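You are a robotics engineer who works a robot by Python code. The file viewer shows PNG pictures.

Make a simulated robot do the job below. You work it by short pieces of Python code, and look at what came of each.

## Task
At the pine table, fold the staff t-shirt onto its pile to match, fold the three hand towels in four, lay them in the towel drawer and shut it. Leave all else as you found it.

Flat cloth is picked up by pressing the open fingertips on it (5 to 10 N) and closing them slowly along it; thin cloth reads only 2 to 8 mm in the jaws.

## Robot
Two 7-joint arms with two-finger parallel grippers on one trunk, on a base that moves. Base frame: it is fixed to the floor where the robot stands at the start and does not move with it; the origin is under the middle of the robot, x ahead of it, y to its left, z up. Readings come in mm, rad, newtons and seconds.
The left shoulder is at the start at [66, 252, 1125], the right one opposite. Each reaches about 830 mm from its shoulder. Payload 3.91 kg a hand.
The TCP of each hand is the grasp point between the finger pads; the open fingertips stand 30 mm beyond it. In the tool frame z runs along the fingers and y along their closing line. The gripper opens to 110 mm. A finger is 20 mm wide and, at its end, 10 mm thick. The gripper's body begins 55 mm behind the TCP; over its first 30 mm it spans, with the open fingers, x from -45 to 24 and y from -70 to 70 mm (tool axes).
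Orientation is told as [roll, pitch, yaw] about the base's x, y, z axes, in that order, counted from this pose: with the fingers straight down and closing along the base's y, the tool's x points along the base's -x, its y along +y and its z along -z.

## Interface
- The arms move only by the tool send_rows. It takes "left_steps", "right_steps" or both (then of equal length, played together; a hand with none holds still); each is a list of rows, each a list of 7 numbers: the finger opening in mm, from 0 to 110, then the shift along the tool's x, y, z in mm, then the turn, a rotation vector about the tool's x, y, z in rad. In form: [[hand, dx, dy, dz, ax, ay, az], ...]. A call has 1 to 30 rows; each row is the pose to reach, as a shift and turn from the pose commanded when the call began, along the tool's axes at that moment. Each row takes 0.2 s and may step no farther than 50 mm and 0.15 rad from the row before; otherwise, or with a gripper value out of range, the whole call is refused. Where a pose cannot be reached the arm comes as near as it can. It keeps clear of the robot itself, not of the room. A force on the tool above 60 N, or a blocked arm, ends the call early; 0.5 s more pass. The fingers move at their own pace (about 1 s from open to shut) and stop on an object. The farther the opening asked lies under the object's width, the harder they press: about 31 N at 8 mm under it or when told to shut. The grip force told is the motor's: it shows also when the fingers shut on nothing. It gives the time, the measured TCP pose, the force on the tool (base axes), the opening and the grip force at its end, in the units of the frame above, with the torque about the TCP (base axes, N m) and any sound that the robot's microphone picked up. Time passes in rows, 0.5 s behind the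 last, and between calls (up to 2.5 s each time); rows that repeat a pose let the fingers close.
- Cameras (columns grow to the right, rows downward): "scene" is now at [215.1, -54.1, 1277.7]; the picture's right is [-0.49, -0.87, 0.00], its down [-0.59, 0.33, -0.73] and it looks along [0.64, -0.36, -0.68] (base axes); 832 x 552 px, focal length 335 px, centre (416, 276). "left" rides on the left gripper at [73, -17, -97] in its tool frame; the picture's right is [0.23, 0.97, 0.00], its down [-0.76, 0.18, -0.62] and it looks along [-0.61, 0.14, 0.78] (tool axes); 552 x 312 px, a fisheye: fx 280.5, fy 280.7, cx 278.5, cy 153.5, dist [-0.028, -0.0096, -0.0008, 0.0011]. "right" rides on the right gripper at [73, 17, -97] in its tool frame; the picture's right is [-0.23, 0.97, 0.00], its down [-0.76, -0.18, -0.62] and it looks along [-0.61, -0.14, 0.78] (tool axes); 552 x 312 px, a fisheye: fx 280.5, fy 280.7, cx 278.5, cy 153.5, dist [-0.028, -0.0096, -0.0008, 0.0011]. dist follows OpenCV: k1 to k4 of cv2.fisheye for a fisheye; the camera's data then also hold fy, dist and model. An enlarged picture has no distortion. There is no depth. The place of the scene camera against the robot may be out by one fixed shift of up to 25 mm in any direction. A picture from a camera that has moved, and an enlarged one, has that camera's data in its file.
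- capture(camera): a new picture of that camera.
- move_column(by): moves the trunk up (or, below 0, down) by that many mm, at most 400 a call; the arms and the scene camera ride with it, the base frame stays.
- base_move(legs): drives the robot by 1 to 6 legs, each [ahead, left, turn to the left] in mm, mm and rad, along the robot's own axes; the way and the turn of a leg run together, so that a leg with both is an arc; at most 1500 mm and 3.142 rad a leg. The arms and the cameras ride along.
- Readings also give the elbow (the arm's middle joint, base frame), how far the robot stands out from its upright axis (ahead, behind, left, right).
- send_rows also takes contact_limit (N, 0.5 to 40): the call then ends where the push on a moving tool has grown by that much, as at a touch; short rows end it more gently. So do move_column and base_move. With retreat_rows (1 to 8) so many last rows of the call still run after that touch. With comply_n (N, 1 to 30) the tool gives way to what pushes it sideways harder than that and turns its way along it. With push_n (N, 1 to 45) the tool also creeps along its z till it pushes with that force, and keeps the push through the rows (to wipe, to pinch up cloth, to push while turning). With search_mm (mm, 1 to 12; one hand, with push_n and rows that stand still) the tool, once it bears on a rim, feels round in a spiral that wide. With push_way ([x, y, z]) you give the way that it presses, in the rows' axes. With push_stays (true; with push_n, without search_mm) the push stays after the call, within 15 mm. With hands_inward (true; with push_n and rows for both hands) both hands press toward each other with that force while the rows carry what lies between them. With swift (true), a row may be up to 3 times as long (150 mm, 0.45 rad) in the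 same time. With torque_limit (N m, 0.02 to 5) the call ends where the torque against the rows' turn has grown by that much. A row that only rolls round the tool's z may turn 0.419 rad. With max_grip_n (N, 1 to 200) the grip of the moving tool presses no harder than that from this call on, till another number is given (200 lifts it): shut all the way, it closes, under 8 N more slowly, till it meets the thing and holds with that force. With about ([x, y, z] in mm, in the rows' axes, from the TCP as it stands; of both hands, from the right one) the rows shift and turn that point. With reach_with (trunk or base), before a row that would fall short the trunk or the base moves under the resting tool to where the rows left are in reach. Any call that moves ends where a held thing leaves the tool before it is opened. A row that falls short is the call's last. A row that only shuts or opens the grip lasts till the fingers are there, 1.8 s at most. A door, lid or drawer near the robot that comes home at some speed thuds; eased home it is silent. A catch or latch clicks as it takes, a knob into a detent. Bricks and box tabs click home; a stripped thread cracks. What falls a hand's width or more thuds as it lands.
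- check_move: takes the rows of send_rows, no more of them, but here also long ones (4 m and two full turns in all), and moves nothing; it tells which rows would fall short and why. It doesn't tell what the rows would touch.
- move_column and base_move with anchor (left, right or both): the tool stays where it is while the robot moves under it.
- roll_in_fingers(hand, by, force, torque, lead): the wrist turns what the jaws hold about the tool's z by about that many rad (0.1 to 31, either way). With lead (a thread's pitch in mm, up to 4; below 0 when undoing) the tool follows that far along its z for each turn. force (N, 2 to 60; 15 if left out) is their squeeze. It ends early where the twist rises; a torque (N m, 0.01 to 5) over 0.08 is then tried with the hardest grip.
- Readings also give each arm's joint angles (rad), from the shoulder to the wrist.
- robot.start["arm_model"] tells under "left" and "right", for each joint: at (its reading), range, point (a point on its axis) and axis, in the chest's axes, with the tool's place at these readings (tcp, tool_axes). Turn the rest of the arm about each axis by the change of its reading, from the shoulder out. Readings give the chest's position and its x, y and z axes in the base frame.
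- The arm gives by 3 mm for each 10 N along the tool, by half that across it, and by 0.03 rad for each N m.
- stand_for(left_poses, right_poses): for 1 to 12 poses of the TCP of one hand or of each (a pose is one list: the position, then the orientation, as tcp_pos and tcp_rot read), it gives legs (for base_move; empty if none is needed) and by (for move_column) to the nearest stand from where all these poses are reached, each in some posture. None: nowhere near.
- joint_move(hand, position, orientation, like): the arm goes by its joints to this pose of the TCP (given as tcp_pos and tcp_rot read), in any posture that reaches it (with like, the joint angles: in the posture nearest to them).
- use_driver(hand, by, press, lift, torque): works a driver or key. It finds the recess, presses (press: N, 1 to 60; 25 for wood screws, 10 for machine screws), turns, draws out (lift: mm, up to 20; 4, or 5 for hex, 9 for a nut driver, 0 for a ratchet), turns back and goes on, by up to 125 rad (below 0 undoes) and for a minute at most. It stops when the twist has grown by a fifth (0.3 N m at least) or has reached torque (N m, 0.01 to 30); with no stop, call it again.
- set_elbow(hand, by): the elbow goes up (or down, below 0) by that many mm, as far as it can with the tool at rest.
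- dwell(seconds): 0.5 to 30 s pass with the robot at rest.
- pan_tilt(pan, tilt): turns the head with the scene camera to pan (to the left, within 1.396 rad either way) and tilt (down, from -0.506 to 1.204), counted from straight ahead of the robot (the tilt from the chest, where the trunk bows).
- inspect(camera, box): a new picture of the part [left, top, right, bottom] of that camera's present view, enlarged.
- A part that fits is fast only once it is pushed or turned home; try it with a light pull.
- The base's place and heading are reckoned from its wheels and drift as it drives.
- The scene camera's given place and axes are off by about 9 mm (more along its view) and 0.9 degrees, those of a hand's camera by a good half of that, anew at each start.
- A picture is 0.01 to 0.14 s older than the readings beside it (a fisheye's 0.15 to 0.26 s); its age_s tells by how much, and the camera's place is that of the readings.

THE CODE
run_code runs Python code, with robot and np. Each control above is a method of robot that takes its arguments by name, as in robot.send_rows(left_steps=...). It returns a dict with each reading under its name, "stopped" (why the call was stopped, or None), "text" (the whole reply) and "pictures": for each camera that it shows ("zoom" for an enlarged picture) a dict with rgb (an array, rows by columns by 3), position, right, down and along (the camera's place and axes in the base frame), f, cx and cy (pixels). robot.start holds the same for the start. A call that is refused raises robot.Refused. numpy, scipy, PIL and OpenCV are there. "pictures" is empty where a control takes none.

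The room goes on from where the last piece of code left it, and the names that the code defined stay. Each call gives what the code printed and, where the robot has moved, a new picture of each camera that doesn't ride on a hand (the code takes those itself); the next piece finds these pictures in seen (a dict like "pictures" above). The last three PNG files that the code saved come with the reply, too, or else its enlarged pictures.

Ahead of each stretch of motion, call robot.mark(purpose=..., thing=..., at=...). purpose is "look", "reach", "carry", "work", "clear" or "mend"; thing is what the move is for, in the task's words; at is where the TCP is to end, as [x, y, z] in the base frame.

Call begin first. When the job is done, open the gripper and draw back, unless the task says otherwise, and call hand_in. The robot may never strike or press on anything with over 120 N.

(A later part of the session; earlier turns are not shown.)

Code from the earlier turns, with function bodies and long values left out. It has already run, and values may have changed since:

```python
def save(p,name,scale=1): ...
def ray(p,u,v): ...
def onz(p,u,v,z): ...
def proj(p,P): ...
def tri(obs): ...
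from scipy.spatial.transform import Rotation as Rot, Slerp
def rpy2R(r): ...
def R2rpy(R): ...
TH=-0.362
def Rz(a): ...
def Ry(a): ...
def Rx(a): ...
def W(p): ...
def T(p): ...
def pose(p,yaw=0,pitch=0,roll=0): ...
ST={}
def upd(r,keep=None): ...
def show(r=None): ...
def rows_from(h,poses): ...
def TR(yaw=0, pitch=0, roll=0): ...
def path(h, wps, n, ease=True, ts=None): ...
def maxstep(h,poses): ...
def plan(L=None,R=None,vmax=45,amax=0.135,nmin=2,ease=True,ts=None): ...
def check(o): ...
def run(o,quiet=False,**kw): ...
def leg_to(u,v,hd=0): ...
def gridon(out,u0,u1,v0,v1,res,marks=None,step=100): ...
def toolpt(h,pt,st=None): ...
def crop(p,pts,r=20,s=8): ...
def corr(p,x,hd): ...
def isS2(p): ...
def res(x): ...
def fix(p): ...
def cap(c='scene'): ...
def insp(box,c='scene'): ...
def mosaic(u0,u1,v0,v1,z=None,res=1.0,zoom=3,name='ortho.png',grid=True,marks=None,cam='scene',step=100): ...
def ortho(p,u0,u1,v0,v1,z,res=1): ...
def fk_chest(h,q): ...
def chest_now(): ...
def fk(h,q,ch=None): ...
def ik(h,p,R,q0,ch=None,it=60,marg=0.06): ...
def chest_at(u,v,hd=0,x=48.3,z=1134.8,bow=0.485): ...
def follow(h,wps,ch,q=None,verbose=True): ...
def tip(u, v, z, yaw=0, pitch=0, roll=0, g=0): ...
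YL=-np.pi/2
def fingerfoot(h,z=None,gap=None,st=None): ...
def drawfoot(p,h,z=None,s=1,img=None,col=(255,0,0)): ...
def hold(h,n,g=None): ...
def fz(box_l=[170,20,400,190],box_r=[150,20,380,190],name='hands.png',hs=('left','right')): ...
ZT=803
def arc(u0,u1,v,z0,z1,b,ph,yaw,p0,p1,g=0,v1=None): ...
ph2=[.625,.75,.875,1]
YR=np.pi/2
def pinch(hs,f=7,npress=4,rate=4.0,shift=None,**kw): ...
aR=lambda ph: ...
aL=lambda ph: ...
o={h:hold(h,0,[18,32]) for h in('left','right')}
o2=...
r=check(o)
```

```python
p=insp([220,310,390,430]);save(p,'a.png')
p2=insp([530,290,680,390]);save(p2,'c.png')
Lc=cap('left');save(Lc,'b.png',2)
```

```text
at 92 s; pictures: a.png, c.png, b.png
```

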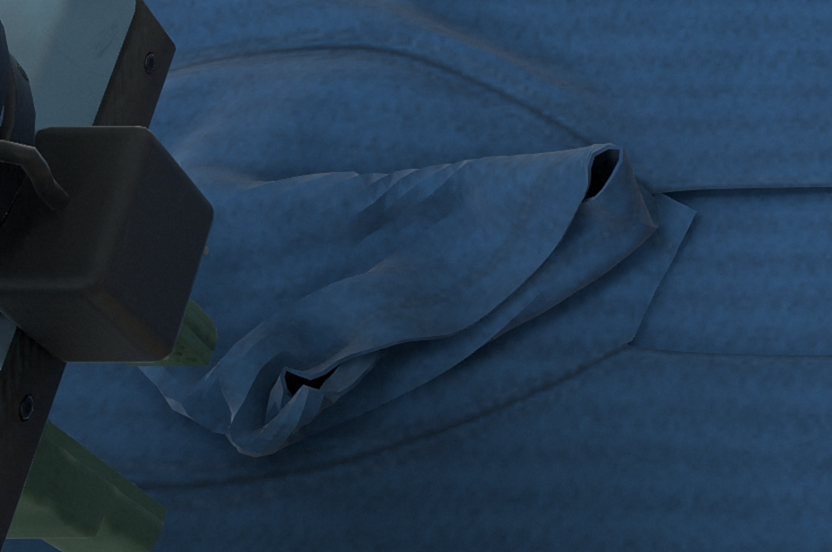

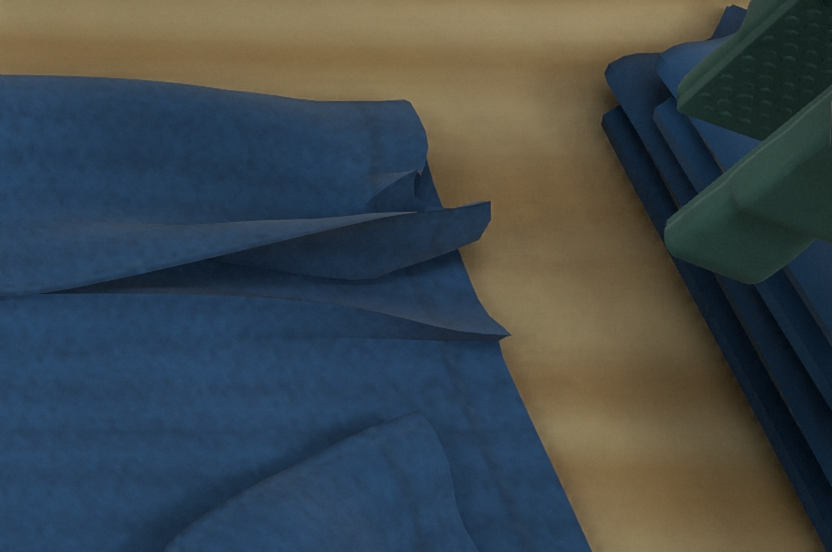

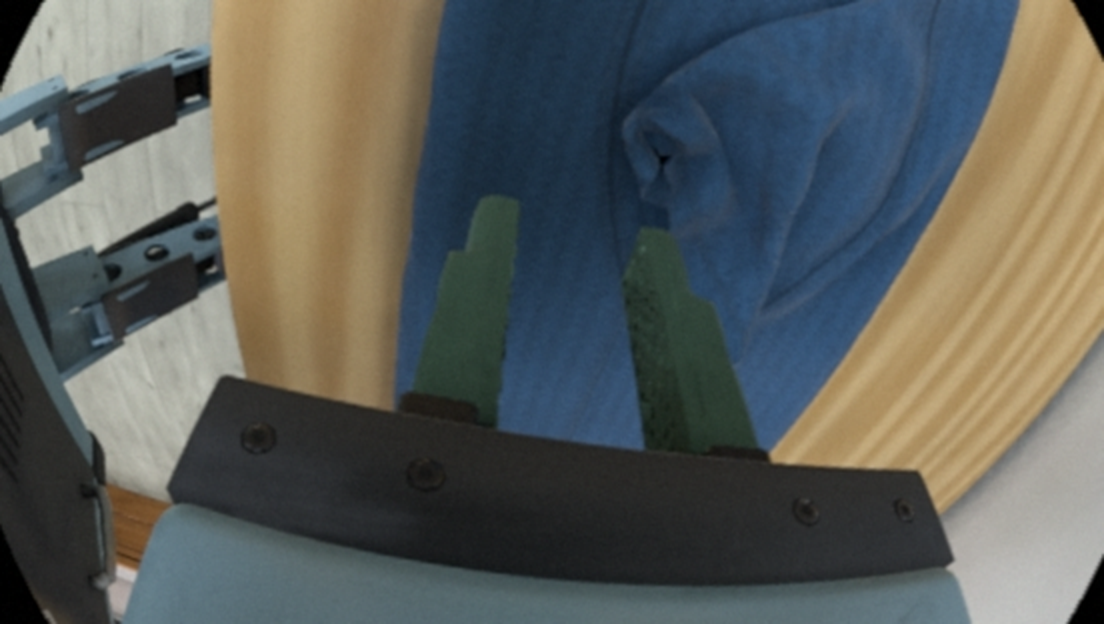

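```python
def reach_row(h,u,zs,roll,bu,yaw=0,pitch=0):
    out=[]
    q0=np.array(ST[h+'_joint angles'])
    for sgn in(-1,1):
        q=q0.copy();last=None
        ys=np.arange(250,-300,-25) if (h=='left') else np.arange(-250,300,25)
    for y in ys:
        w=tip(u,y,zs,yaw,pitch,roll);q,e=ik(h,w[0],w[1],q,chest_at(bu,0))
        if e>2: break
        last=y
    return last
for bu in(560,600):
  for z,roll in((805,0),(990,-0.2),(820,-0.5)):
    print(bu,z,roll,'left far',reach_row('left',1140,z,roll,bu),'right near',reach_row('right',935,z,roll,bu))
o=plan(L=[tip(1060,435,880,-1.2,0,g=14),tip(1110,432,835,-1.0,-0.1,g=12),tip(1085,415,815,-1.0,-0.2,g=12),tip(1005,372,814,-1.0,-0.25,g=12),tip(1010,330,900,-0.5,0,g=36)],vmax=26)
check(o)
```

```text
560 805 0 left far -100 right near -150
560 990 -0.2 left far -150 right near -175
560 820 -0.5 left far -200 right near -250
600 805 0 left far -125 right near -150
600 990 -0.2 left far -175 right near -175
600 820 -0.5 left far -225 right near -250
33 rows: every row is in reach
at 92 s; pictures: scene
```

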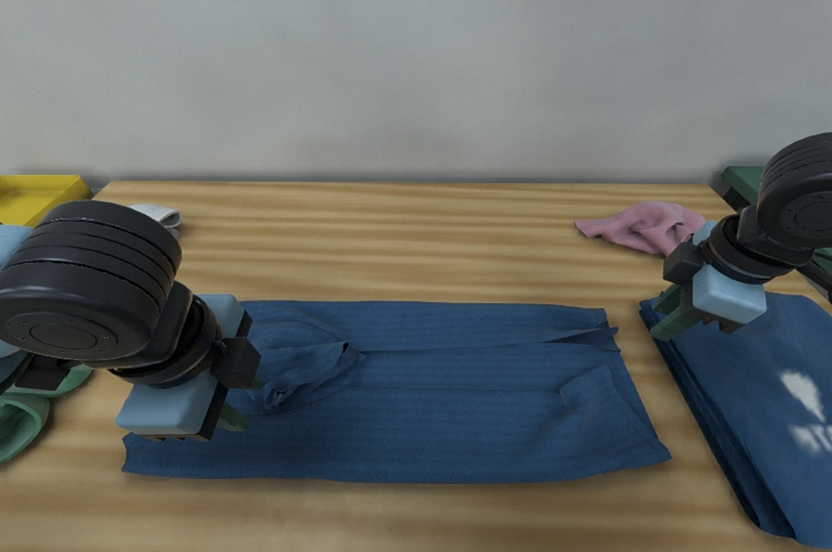

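```python
o=plan(L=[tip(1070,430,885,-0.9,0,g=34),tip(1118,418,835,-0.4,-0.1,g=34),tip(1090,410,814,-0.35,-0.15,g=34),tip(1005,385,813,-0.35,-0.15,g=34),tip(1010,340,900,0,0,g=36)],vmax=30)
r=check(o)
robot.mark(purpose='mend',thing='staff t-shirt',at=list(o['left'][-1][0]))
run(o)
Lc=cap('left');save(Lc,'b.png',2)
```

```text
33 rows: every row is in reach
t 99.2 stopped None sound []
left T [1010.2  340.   930. ] rpy [0.002 0.001 0.003] F [-0.2  0.2  0. ] gap 34.8 gf 0.0 elb [ 947.  640. 1088.] q [ 1.92  0.57 -1.43  2.04  1.5  -1.68  1.46]
right T [1057.   -69.6  929.8] rpy [-0.087 -0.044  1.104] F [-0.2  0.2  0.1] gap 32.0 gf 0.0 elb [ 837. -287. 1202.] q [-0.59  2.13  0.94  2.03  1.64 -1.22 -0.15]
base T [587. 237.] hd 0.0 chest [ 635.  233. 1134.] bow 0.487 out [520.0, 300.0, 470.0, 600.0] travel [-388.0, 126.0]
at 99 s; pictures: scene, b.png
```

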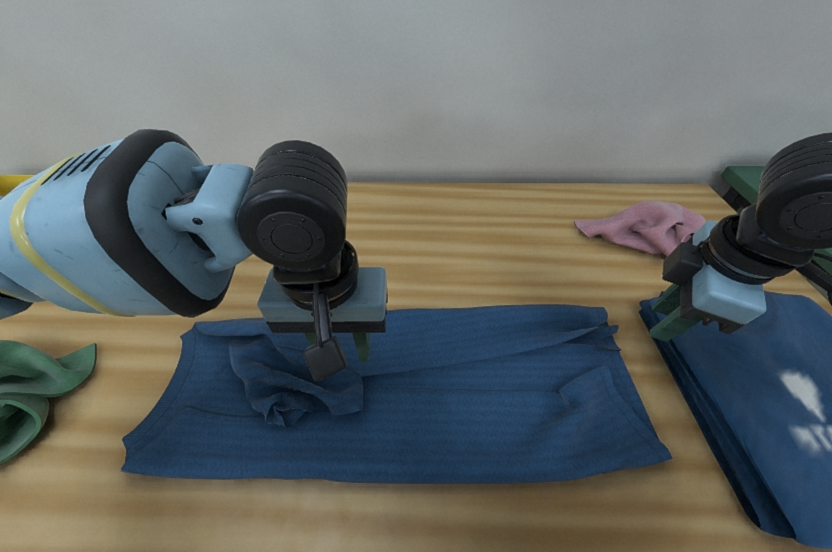

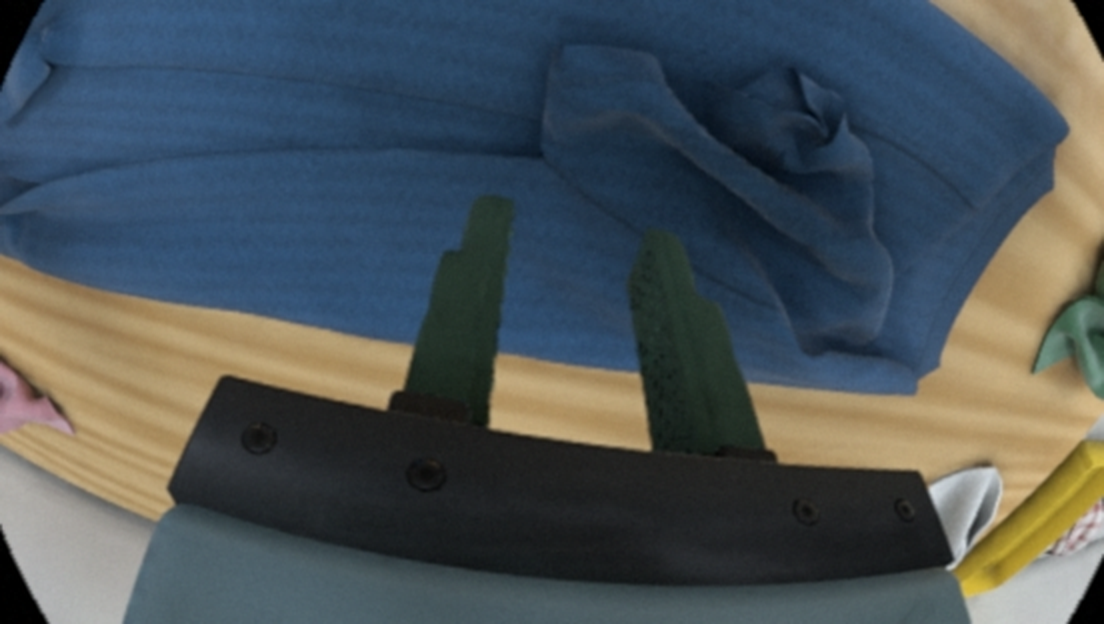

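```python
M=mosaic(830,1280,-120,700,z=808,res=0.6,zoom=2.5,step=50,name=None)
a=gridon(M['rgb'],830,1280,-120,700,0.6,step=50)
b=gridon(ortho(Lc,830,1280,-120,700,808,0.6),830,1280,-120,700,0.6,step=50)
g=lambda x:np.clip((x/255.)**0.7*300,0,255).astype(np.uint8)
save(np.vstack([g(a),g(b)]),'ortho.png')
```

```text
at 99 s; pictures: ortho.png
```

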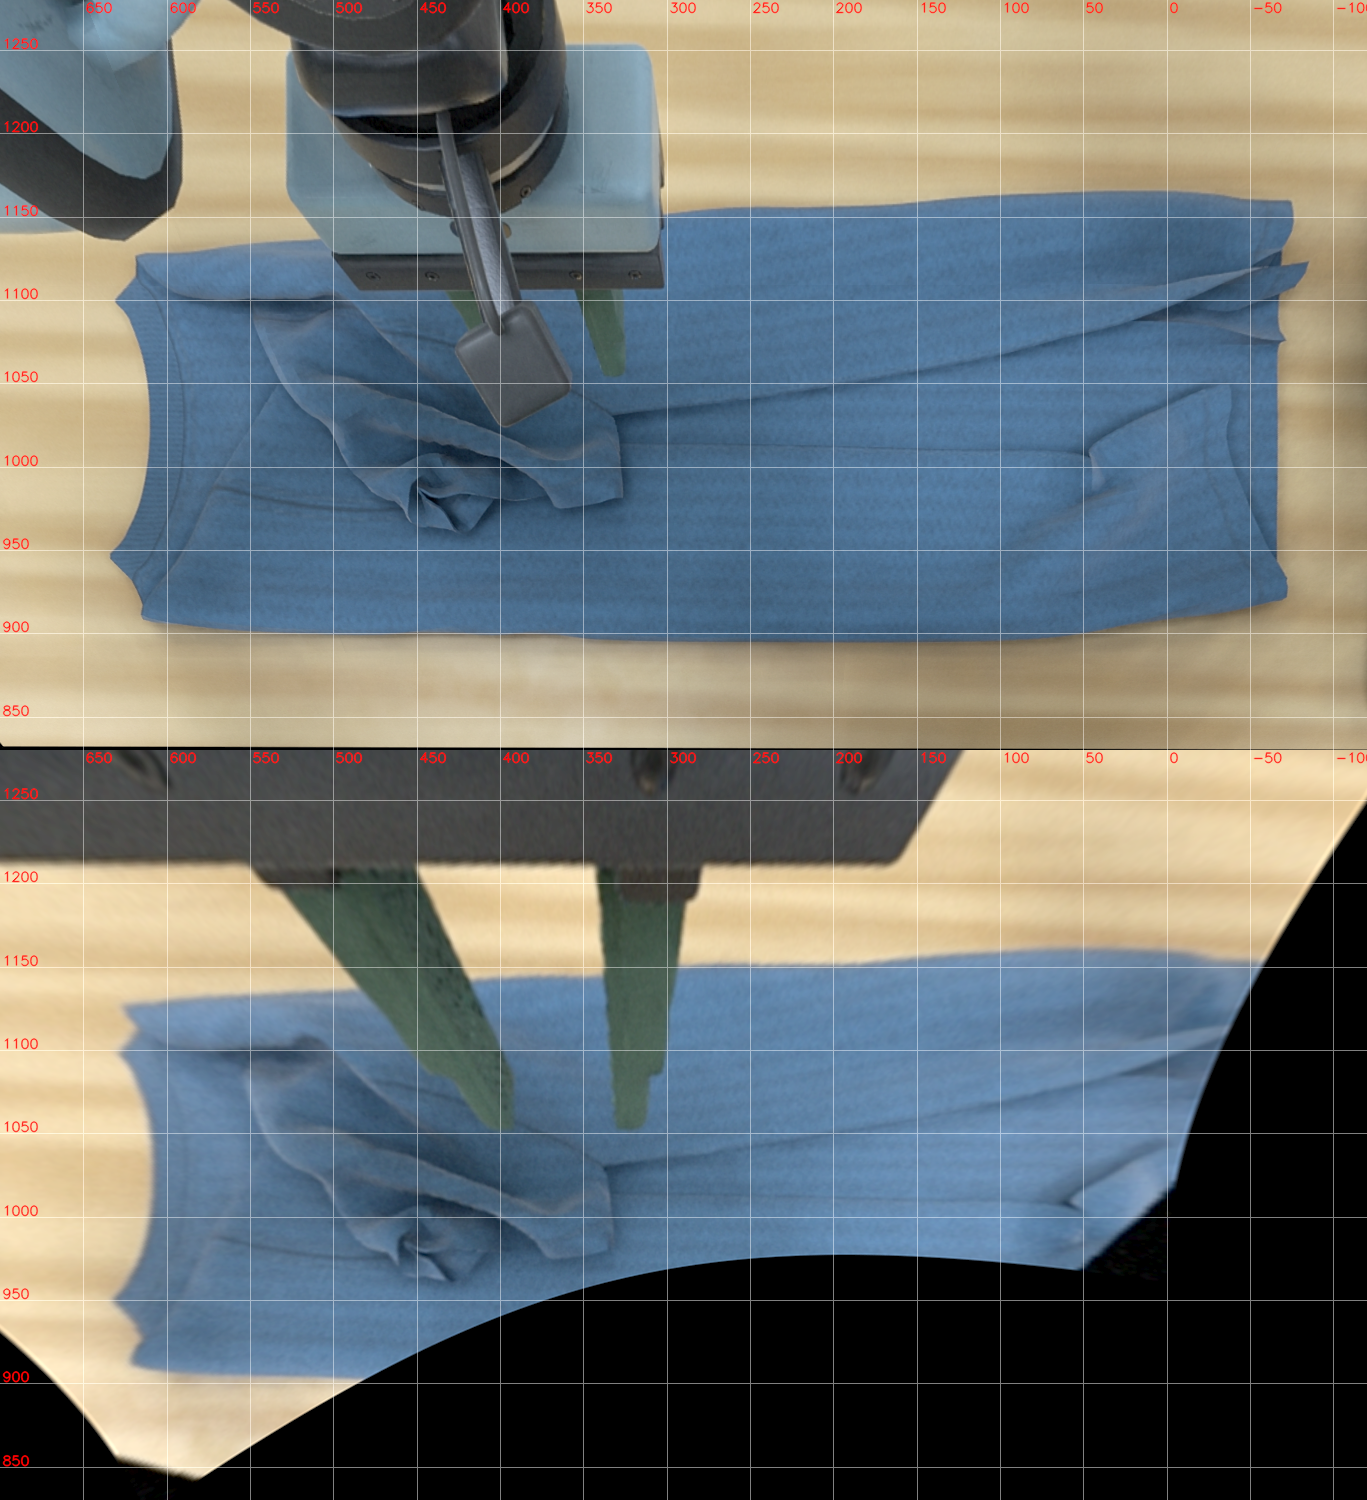

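```python
def br(p,gm=0.6,k=330): return np.clip(((p['rgb'] if isinstance(p,dict) else p)/255.)**gm*k,0,255).astype(np.uint8)
p=insp([225,350,365,443]);q=insp([300,10,480,150],'left')
save(np.hstack([br(p),br(q)[:552] if q['rgb'].shape[0]>=552 else np.pad(br(q),((0,552-q['rgb'].shape[0]),(0,0),(0,0)))]),'a.png')
print(p['rgb'].shape,q['rgb'].shape)
```

```text
(552, 832, 3) (552, 552, 3)
at 99 s; pictures: a.png
```

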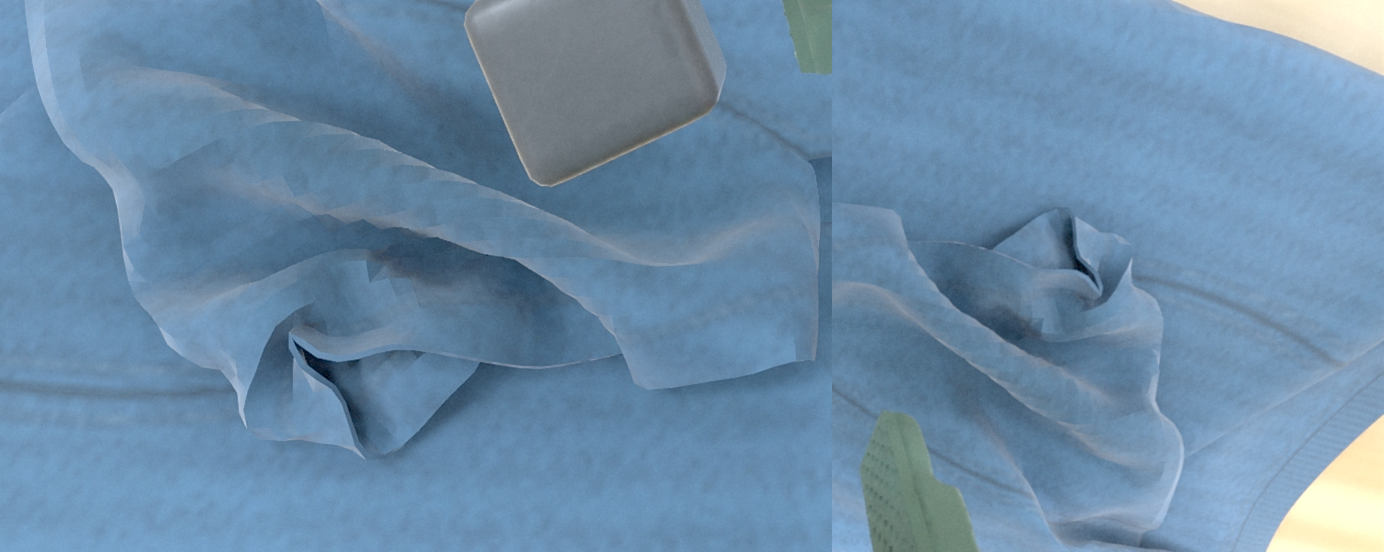

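```python
# hand camera pixel offset from the fingers' own picture
HOFF={'left':np.array([22,32])/3.,'right':np.array([0,-19])/3.}
def hfix(p,h):
    q=dict(p);C=np.stack([p['right'],p['down'],p['along']],1)
    # half of the offset as a turn, half as a shift (fingers are 145 mm away)
    o=HOFF[h]/280.5
    C2=C@Rot.from_rotvec([o[1]*0.3,-o[0]*0.3,0]).as_matrix()
    q['right'],q['down'],q['along']=C2.T
    q['position']=np.array(p['position'])-C[:,:2]@(o*0.7*145)
    return q
print(proj(hfix(Lc,'left'),toolpt('left',[0,0,30]))-proj(Lc,toolpt('left',[0,0,30])))
qq=hfix(q,'left')
for a,b in(((292,335),(268,292)),((367,458),(232,208)),((245,425),(298,243)),((642,388),(63,211)),((420,352),(185,252))):
    X,e=tri([(p,*a),(qq,*b)]);print(T(X).round(),np.round(e,1),T(onz(p,*a,820)).round(),T(onz(qq,*b,820)).round())
```

```text
[[ 7.24777724 10.4687704 ]]
[977. 437. 832.] [2.6 2.6] [983. 444. 820.] [977. 442. 820.]
[957. 420. 816.] [2.3 2.3] [956. 420. 820.] [955. 415. 820.]
[962. 448. 817.] [3.1 3.1] [963. 449. 820.] [960. 443. 820.]
[966. 359. 836.] [0.3 0.3] [971. 363. 820.] [968. 362. 820.]
[970. 403. 840.] [4.6 4.6] [979. 414. 820.] [971. 407. 820.]
at 99 s; pictures: none, as the robot has not moved
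```

```python
o=plan(L=[tip(985,420,885,YL*0.8,0,g=48),tip(972,437,850,YL,0,g=48),tip(972,437,813,YL,0,g=48)],vmax=30)
r=check(o)
robot.mark(purpose='mend',thing='staff t-shirt',at=list(o['left'][-1][0]))
run(o)
a=insp([150,0,430,190],'left')
run({'left':hold('left',0,[36,24,13,0,0])})
b=insp([150,0,430,190],'left')
save(np.hstack([br(a),br(b)]),'a.png')
```

```text
16 rows: every row is in reach
t 102.9 stopped None sound []
left T [971.9 436.7 842.3] rpy [-0.004  0.    -1.572] F [-0.2 -0.1  0.7] gap 46.8 gf 0.1 elb [ 872.  727. 1058.] q [ 1.76  0.9  -1.55  2.23  1.3  -1.52 -0.24]
right T [1057.1  -69.7  929.9] rpy [-0.087 -0.044  1.104] F [-0.4  0.3  0. ] gap 32.0 gf 0.1 elb [ 837. -287. 1203.] q [-0.59  2.14  0.94  2.03  1.64 -1.22 -0.15]
base T [587. 237.] hd 0.0 chest [ 635.  233. 1134.] bow 0.486 out [520.0, 300.0, 560.0, 600.0] travel [-388.0, 126.0]
t 105.2 stopped None sound []
left T [972.1 437.1 842.7] rpy [-0.002  0.    -1.57 ] F [ 0.2 -0.2  0.7] gap 3.2 gf 31.3 elb [ 872.  728. 1058.] q [ 1.76  0.9  -1.55  2.23  1.3  -1.52 -0.24]
right T [1057.1  -69.7  929.8] rpy [-0.087 -0.044  1.104] F [-0.2  0.  -0.1] gap 32.0 gf 0.0 elb [ 837. -287. 1203.] q [-0.59  2.14  0.94  2.03  1.64 -1.22 -0.15]
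base T [587. 237.] hd 0.0 chest [ 635.  233. 1134.] bow 0.486 out [520.0, 300.0, 560.0, 600.0] travel [-388.0, 126.0]
at 106 s; pictures: scene, a.png
```

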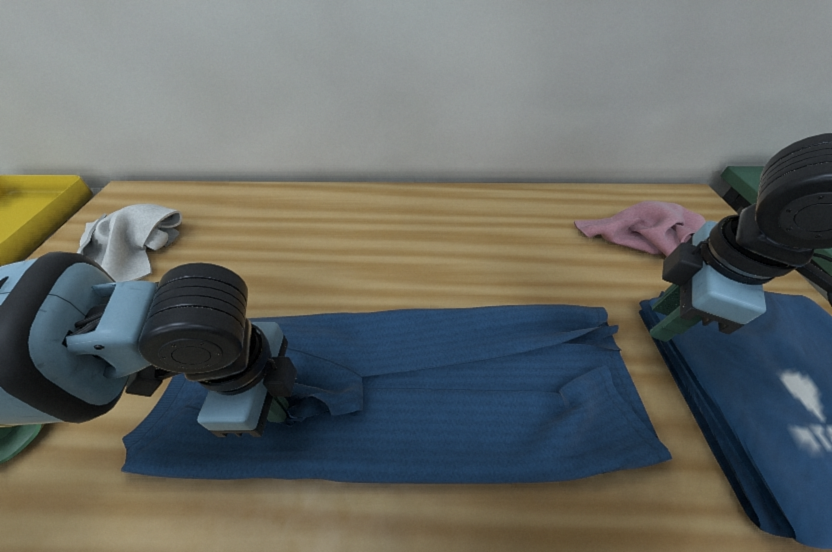

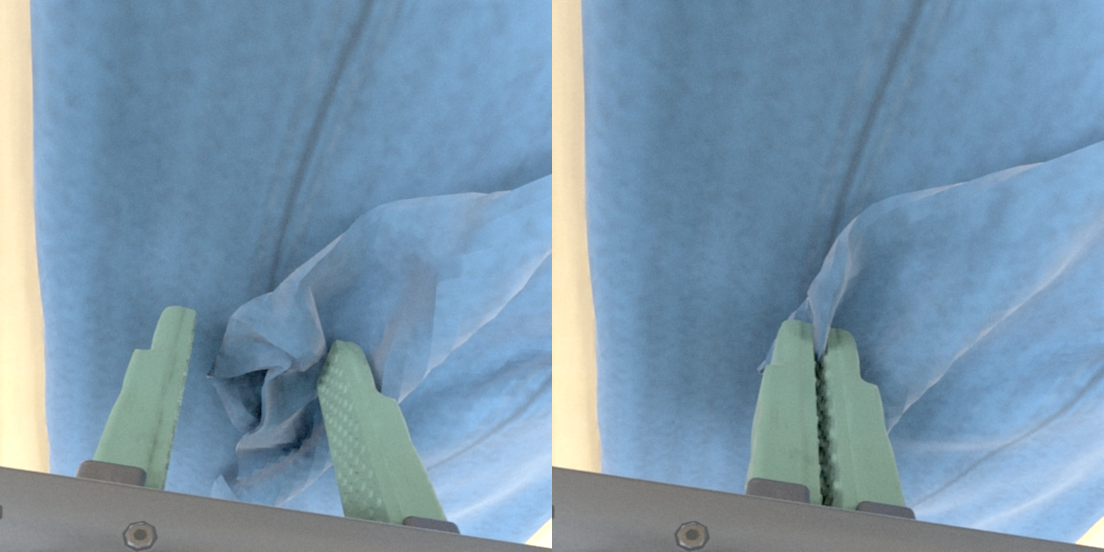

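```python
o=plan(L=[tip(1020,440,880,YL,-0.1,g=0),tip(1110,448,940,YL,-0.15,g=0),tip(1205,455,958,YL,-0.15,g=0)],vmax=28)
r=check(o)
run(o)
Lc=cap('left');save(br(Lc),'b.png',2)
p=insp([140,200,400,400]);save(br(p),'a.png')
```

```text
14 rows: every row is in reach
t 112.6 stopped None sound []
left T [1201.   454.8  987.8] rpy [ 0.152  0.    -1.57 ] F [-0.  -0.2 -0.1] gap 3.2 gf 30.4 elb [ 940.  653. 1127.] q [ 2.05  0.62 -1.4   1.43  1.43 -1.63 -0.78]
right T [1057.   -69.6  929.8] rpy [-0.087 -0.044  1.104] F [-0.4  0.1  0. ] gap 32.0 gf 0.0 elb [ 837. -287. 1202.] q [-0.59  2.14  0.94  2.03  1.64 -1.22 -0.15]
base T [587. 237.] hd 0.0 chest [ 635.  233. 1134.] bow 0.486 out [660.0, 300.0, 490.0, 600.0] travel [-388.0, 126.0]
at 113 s; pictures: scene, b.png, a.png
```

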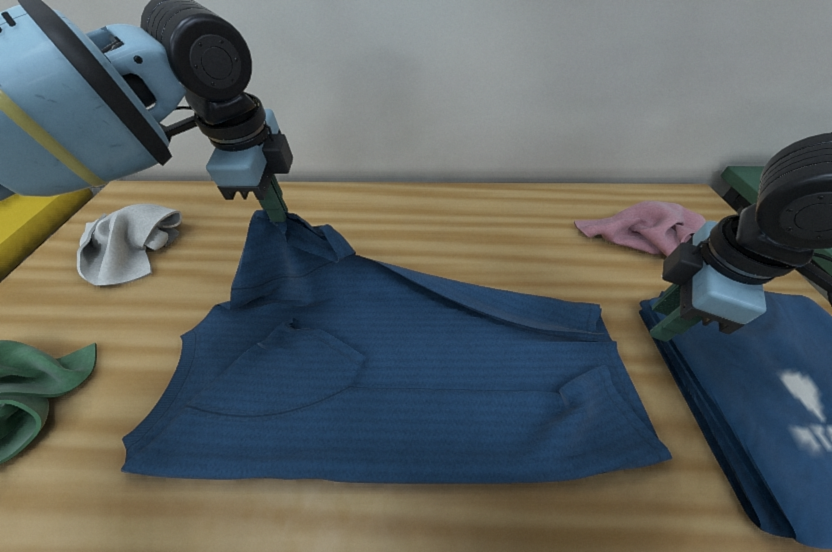

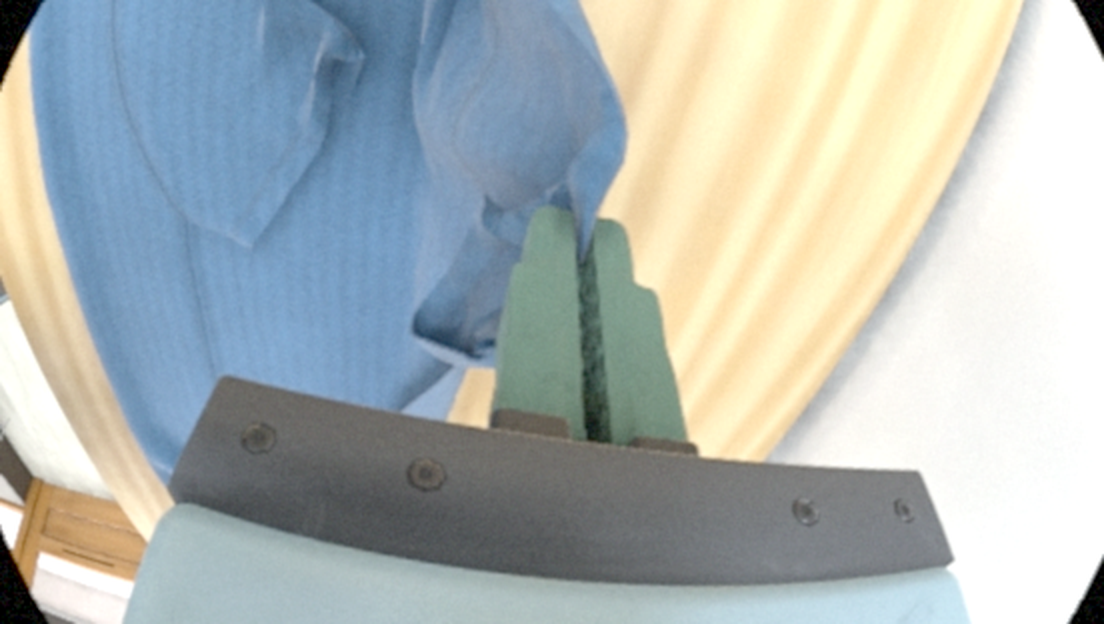

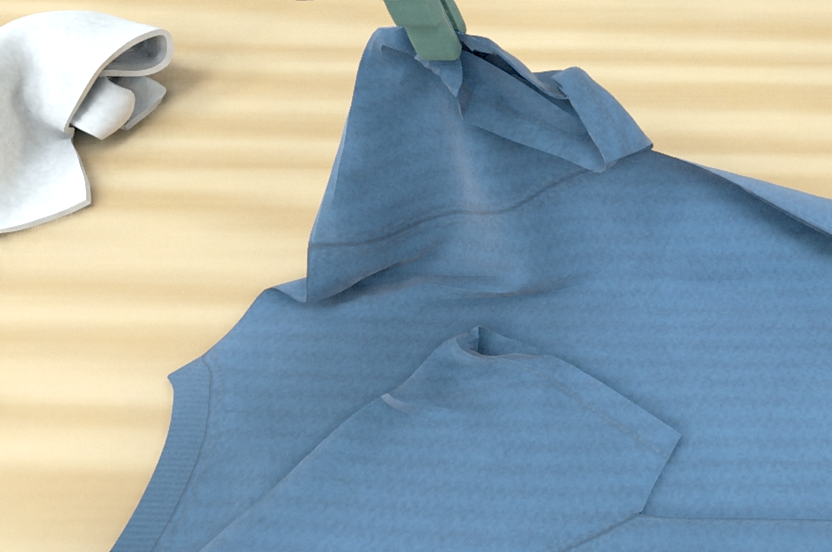

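```python
o=plan(L=[tip(1215,455,976,YL,-0.15,g=0),tip(1150,455,972,YL,-0.25,g=0),tip(1070,455,930,YL,-0.4,g=0),tip(1022,455,865,YL,-0.5,g=0),tip(1008,455,824,YL,-0.55,g=0)],vmax=26)
r=check(o)
run(o)
M=mosaic(830,1280,-120,700,z=808,res=0.6,zoom=2.5,step=50,name=None)
save(gridon(br(M),830,1280,-120,700,0.6,step=50),'ortho.png')
Lc=cap('left');save(br(Lc),'b.png',2)
```

```text
17 rows: every row is in reach
t 117.2 stopped None sound []
left T [992.1 455.1 848.9] rpy [ 0.551  0.    -1.574] F [ 0.5 -0.1  0.4] gap 3.2 gf 30.8 elb [ 835.  756. 1052.] q [ 1.7   1.03 -1.66  2.48  0.59 -1.44 -0.04]
right T [1056.9  -69.6  929.9] rpy [-0.087 -0.044  1.104] F [-0.3  0.1  0. ] gap 32.0 gf 0.1 elb [ 837. -287. 1202.] q [-0.59  2.13  0.95  2.03  1.64 -1.23 -0.15]
base T [587. 237.] hd 0.0 chest [ 635.  233. 1133.] bow 0.487 out [520.0, 300.0, 590.0, 600.0] travel [-388.0, 126.0]
at 118 s; pictures: scene, ortho.png, b.png
```

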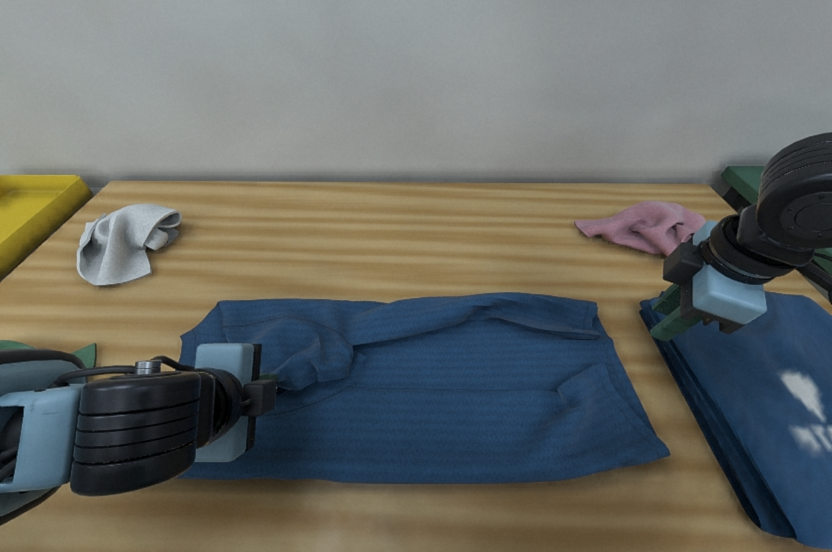

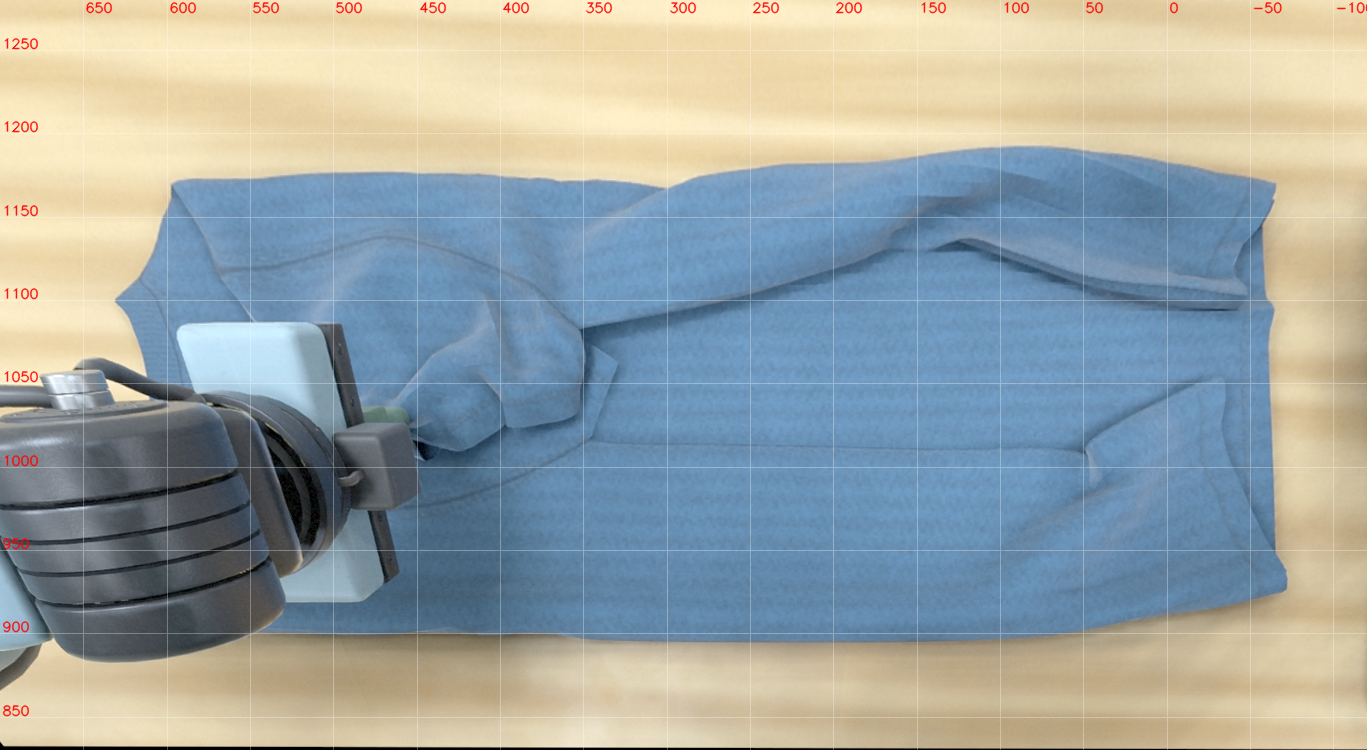

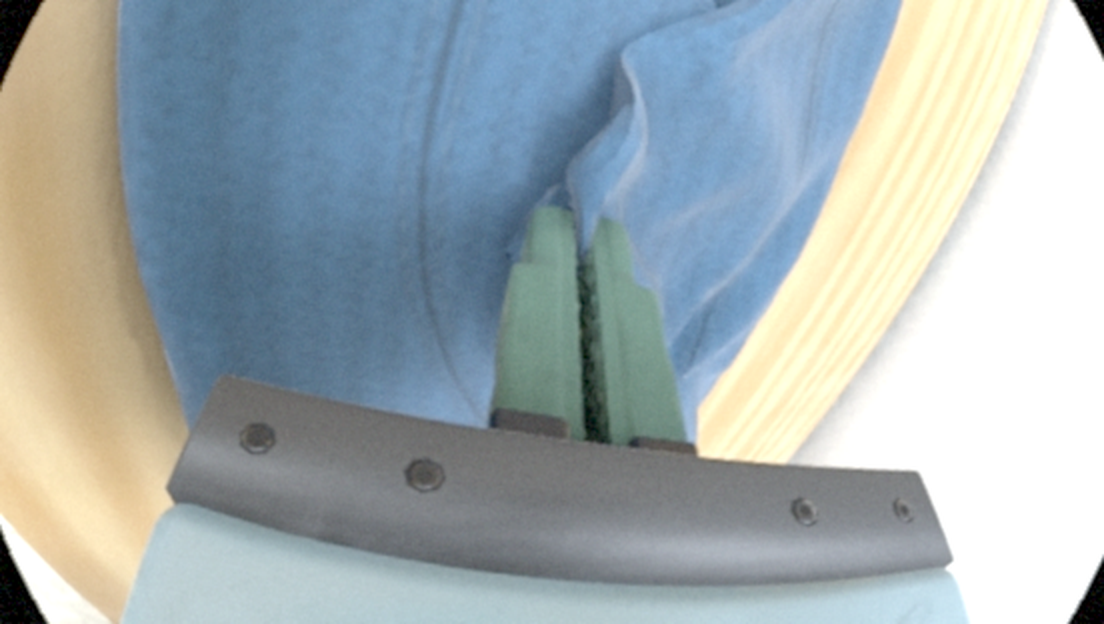

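```python
o=plan(L=[tip(1000,458,822,YL,-0.5,g=0)],vmax=10)
o['left']+=[(o['left'][-1][0],o['left'][-1][1],g) for g in(18,34)]
robot.mark(purpose='clear',thing='staff t-shirt',at=list(W([1060,300,950])))
run(o,quiet=True)
o=plan(L=[tip(990,458,860,YL,-0.35,g=36),tip(1000,430,920,YL*0.8,-0.15,g=36),tip(1080,280,930,-0.3,0,g=36)],vmax=40)
r=check(o)
run(o)
Lc=cap('left');save(br(Lc),'b.png',2)
p=insp([170,280,400,430]);save(br(p),'a.png')
```

```text
15 rows: every row is in reach
t 122.4 stopped None sound []
left T [1079.4  279.9  959.4] rpy [ 0.003  0.005 -0.301] F [-0.4  0.2  0.4] gap 34.0 gf 0.0 elb [ 976.  566. 1104.] q [ 1.98  0.33 -1.4   1.67  1.51 -1.73  1.02]
right T [1057.   -69.5  929.9] rpy [-0.087 -0.044  1.104] F [-0.1  0.1  0.1] gap 32.0 gf 0.1 elb [ 837. -287. 1203.] q [-0.6   2.14  0.94  2.03  1.64 -1.22 -0.15]
base T [586. 237.] hd 0.0 chest [ 635.  233. 1134.] bow 0.486 out [540.0, 300.0, 400.0, 600.0] travel [-388.0, 126.0]
at 122 s; pictures: scene, b.png, a.png
```

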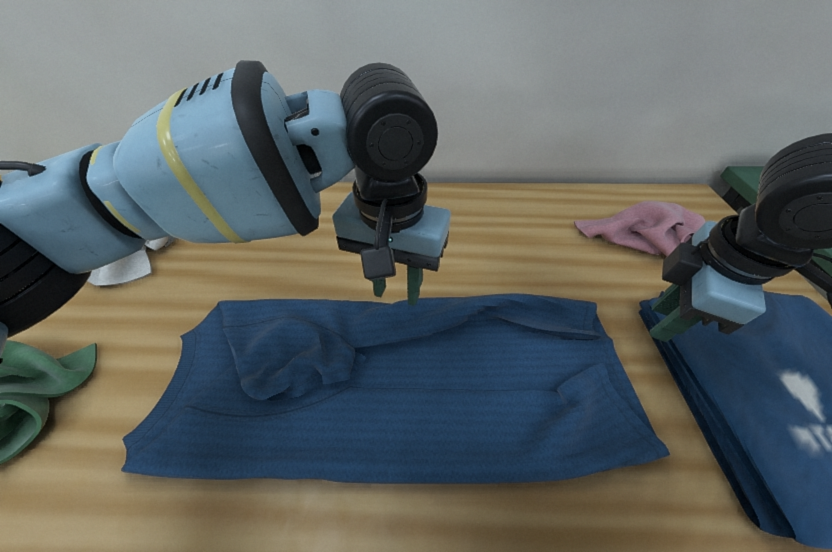

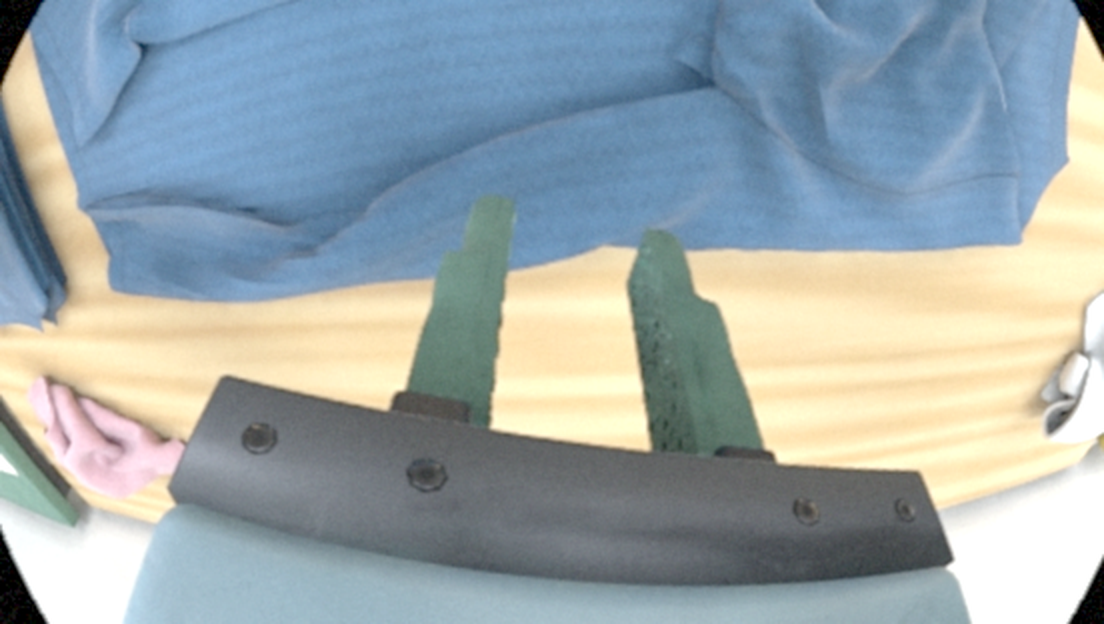

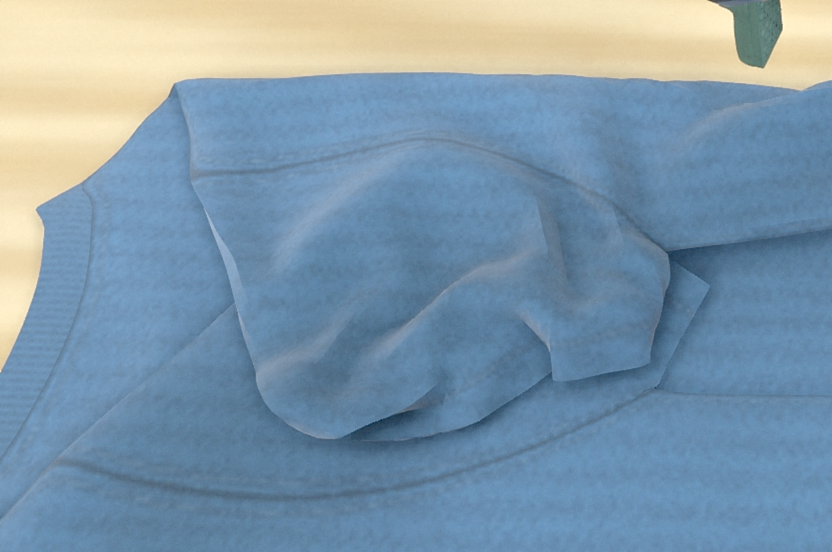

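```python
robot.mark(purpose='reach',thing='staff t-shirt',at=list(W([1142,-25,850])))
r=upd(robot.base_move(legs=[leg_to(595,50)]));show(r)
o=plan(L=[tip(1135,0,880,0,g=40),tip(1142,-25,826,0,g=40)],R=[tip(950,-90,890,0.3,g=40),tip(930,-32,826,0,g=40)],vmax=40)
r=check(o)
def chk(hs=('left','right'),z=None):
    z=z or ZT+3;ims=[];im2=[]
    for h in hs:
        c=proj(cap(),toolpt(h,[0,0,30]))[0];c=np.clip(c,[50,35],[782,517])
        p=insp([c[0]-50,c[1]-35,c[0]+50,c[1]+35]);p['rgb']=br(p,0.75,290);a=drawfoot(p,h,None,1,col=(255,255,0));a=drawfoot(p,h,z,1,a);ims.append(a[:,16:816])
        p=hfix(cap(h),h);p['rgb']=br(p,0.75,290);a=drawfoot(p,h,None,3,col=(255,255,0));a=drawfoot(p,h,z,3,a);im2.append(a[:620,450:1250])
    save(np.vstack([np.hstack(im2),np.hstack(ims)]),'chk.png')
if 'every row' in r['text'] and not ST['stopped']:
    run(o);chk()
```

```text
t 125.0 stopped None sound []
left T [1089.    89.6  959.9] rpy [ 0.003  0.003 -0.303] F [-0.  -0.4  0.5] gap 34.0 gf 0.0 elb [ 986.  377. 1104.] q [ 1.98  0.33 -1.4   1.66  1.51 -1.73  1.02]
right T [1065.8 -259.9  930. ] rpy [-0.086 -0.044  1.102] F [-0.4  0.2  0.1] gap 32.0 gf 0.1 elb [ 844. -477. 1203.] q [-0.59  2.13  0.94  2.03  1.64 -1.22 -0.15]
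base T [596.  40.] hd 0.003 chest [ 644.   43. 1134.] bow 0.486 out [540.0, 300.0, 400.0, 600.0] travel [-389.0, 126.0]
11 rows: right hand would fall short: row 10, 11 (row 10: joint 1, 2 at its end (1 is at the shoulder); short by 27.0 mm and 0.087 rad; another posture of the arm reaches the last pose; with reach_with the robot looks for a place from which the rows are in reach)
at 125 s; pictures: scene
```

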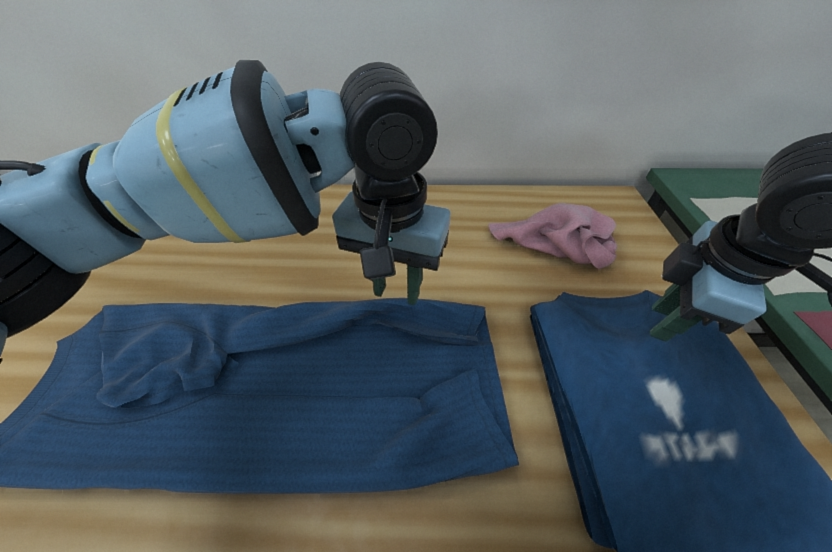

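```python
wR=tip(935,-60,920,0,g=40)
qg,e=ik('right',wR[0],wR[1],[1.95,0.55,-1.45,2.1,1.5,-1.65,1.5]);print(qg.round(2),e)
q0=np.array(ST['right_joint angles'])
for s in np.linspace(0,1,11):
    p,R,pts=fk('right',q0+(qg-q0)*s);print(T(p+R[:,2]*30).round(),R2rpy(Rz(-TH)@R).round(2),'elbow',T(pts[3]).round())
QM=np.array([1.95,0.55,-1.45,2.1,1.5,-1.65,1.5])
def reach_row(h,u,zs,roll,bu,yaw=0,pitch=0):
    q=QM.copy();last=None
    ys=np.arange(200,-300,-25) if (h=='left') else np.arange(-200,300,25)
    for y in ys:
        w=tip(u,y,zs,yaw,pitch,roll);q,e=ik(h,w[0],w[1],q,chest_at(bu,0))
        if e>2: break
        last=y;ql=q
    return last,ql.round(2)
for z,roll in((805,0),(990,-0.2),(820,-0.5)):
    print(z,roll,'left far',reach_row('left',1140,z,roll,596),'right near',reach_row('right',930,z,roll,596))
```

```text
[ 1.97  0.58 -1.42  2.32  1.58 -1.69  1.74] 0.09479133518909658
[1068. -260.  900.] [-0.09 -0.04  1.1 ] elbow [ 845. -477. 1203.]
[1047. -337.  916.] [-0.11 -0.04  0.75] elbow [ 787. -507. 1210.]
[1016. -380.  915.] [-0.06 -0.07  0.43] elbow [ 735. -528. 1191.]
[ 990. -387.  899.] [ 0.05 -0.08  0.15] elbow [ 701. -540. 1153.]
[ 976. -360.  879.] [ 0.18 -0.05 -0.04] elbow [ 690. -541. 1103.]
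[ 973. -306.  866.] [ 0.31  0.02 -0.15] elbow [ 705. -533. 1054.]
[ 975. -238.  867.] [ 0.39  0.1  -0.17] elbow [ 744. -514. 1016.]
[ 973. -169.  880.] [ 0.4   0.14 -0.13] elbow [ 799. -487. 1000.]
[ 962. -110.  897.] [ 0.34  0.15 -0.07] elbow [ 860. -452. 1009.]
[946. -73. 911.] [ 0.2   0.11 -0.02] elbow [ 915. -411. 1045.]
[935. -60. 920.] [-0.  0.  0.] elbow [ 956. -366. 1102.]
805 0 left far (np.int64(-125), array([ 1.83, -0.29, -1.54,  0.76,  1.35, -1.48,  1.06])) right near (np.int64(175), array([ 1.72, -0.28, -1.59,  1.48,  1.24, -1.61,  1.75]))
990 -0.2 left far (np.int64(-175), array([ 2.14, -0.32, -1.38,  0.75,  1.6 , -1.56,  1.08])) right near (np.int64(150), array([ 2.22, -0.34, -1.46,  1.41,  1.76, -1.84,  1.77]))
820 -0.5 left far (np.int64(-225), array([ 1.77, -0.28, -1.44,  0.77,  1.5 , -1.09,  0.97])) right near (np.int64(75), array([ 1.84, -0.3 , -1.73,  1.44,  1.48, -1.95,  1.79]))
at 125 s; pictures: none, as the robot has not moved
```

```python
wR=tip(935,-70,955,0,g=40)
qg,e=ik('right',wR[0],wR[1],qg)
r=upd(robot.joint_move(hand='right',position=[float(x) for x in wR[0]],orientation=[float(x) for x in R2rpy(wR[1])],like=[float(x) for x in qg]));show(r)
o=plan(L=[tip(1135,0,880,0,g=40),tip(1142,-25,826,0,g=40)],R=[tip(930,-32,826,0,g=40)],vmax=40)
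r=check(o)
if 'every row' in r['text'] and not ST['stopped']:
    run(o);chk()
```

```text
t 131.2 stopped None sound []
left T [1089.    89.6  960.1] rpy [ 0.003  0.003 -0.303] F [-0.1 -0.4  0.3] gap 34.0 gf 0.3 elb [ 986.  376. 1104.] q [ 1.98  0.33 -1.4   1.66  1.52 -1.73  1.02]
right T [934.9 -70.4 984.7] rpy [ 0.     0.002 -0.003] F [-0.2  0.3 -0.1] gap 32.0 gf 0.2 elb [ 953. -373. 1116.] q [ 2.01  0.6  -1.33  2.32  1.69 -1.75  1.73]
base T [596.  40.] hd 0.003 chest [ 644.   43. 1133.] bow 0.488 out [540.0, 300.0, 400.0, 480.0] travel [-389.0, 126.0]
6 rows: every row is in reach
t 133.0 stopped None sound []
left T [1141.6  -25.1  855.2] rpy [ 0.002  0.001 -0.005] F [-0.2 -0.1  0. ] gap 41.2 gf 0.2 elb [ 984.  239. 1058.] q [ 1.84 -0.08 -1.49  1.06  1.34 -1.55  1.12]
right T [929.7 -31.8 855.9] rpy [ 0.    -0.002  0.004] F [-0.3  0.1  0.1] gap 40.8 gf 0.1 elb [ 957. -339. 1040.] q [ 1.78  0.49 -1.58  2.25  1.29 -1.62  1.75]
base T [596.  40.] hd 0.003 chest [ 644.   44. 1134.] bow 0.485 out [600.0, 300.0, 310.0, 440.0] travel [-389.0, 126.0]
at 133 s; pictures: scene, chk.png
```

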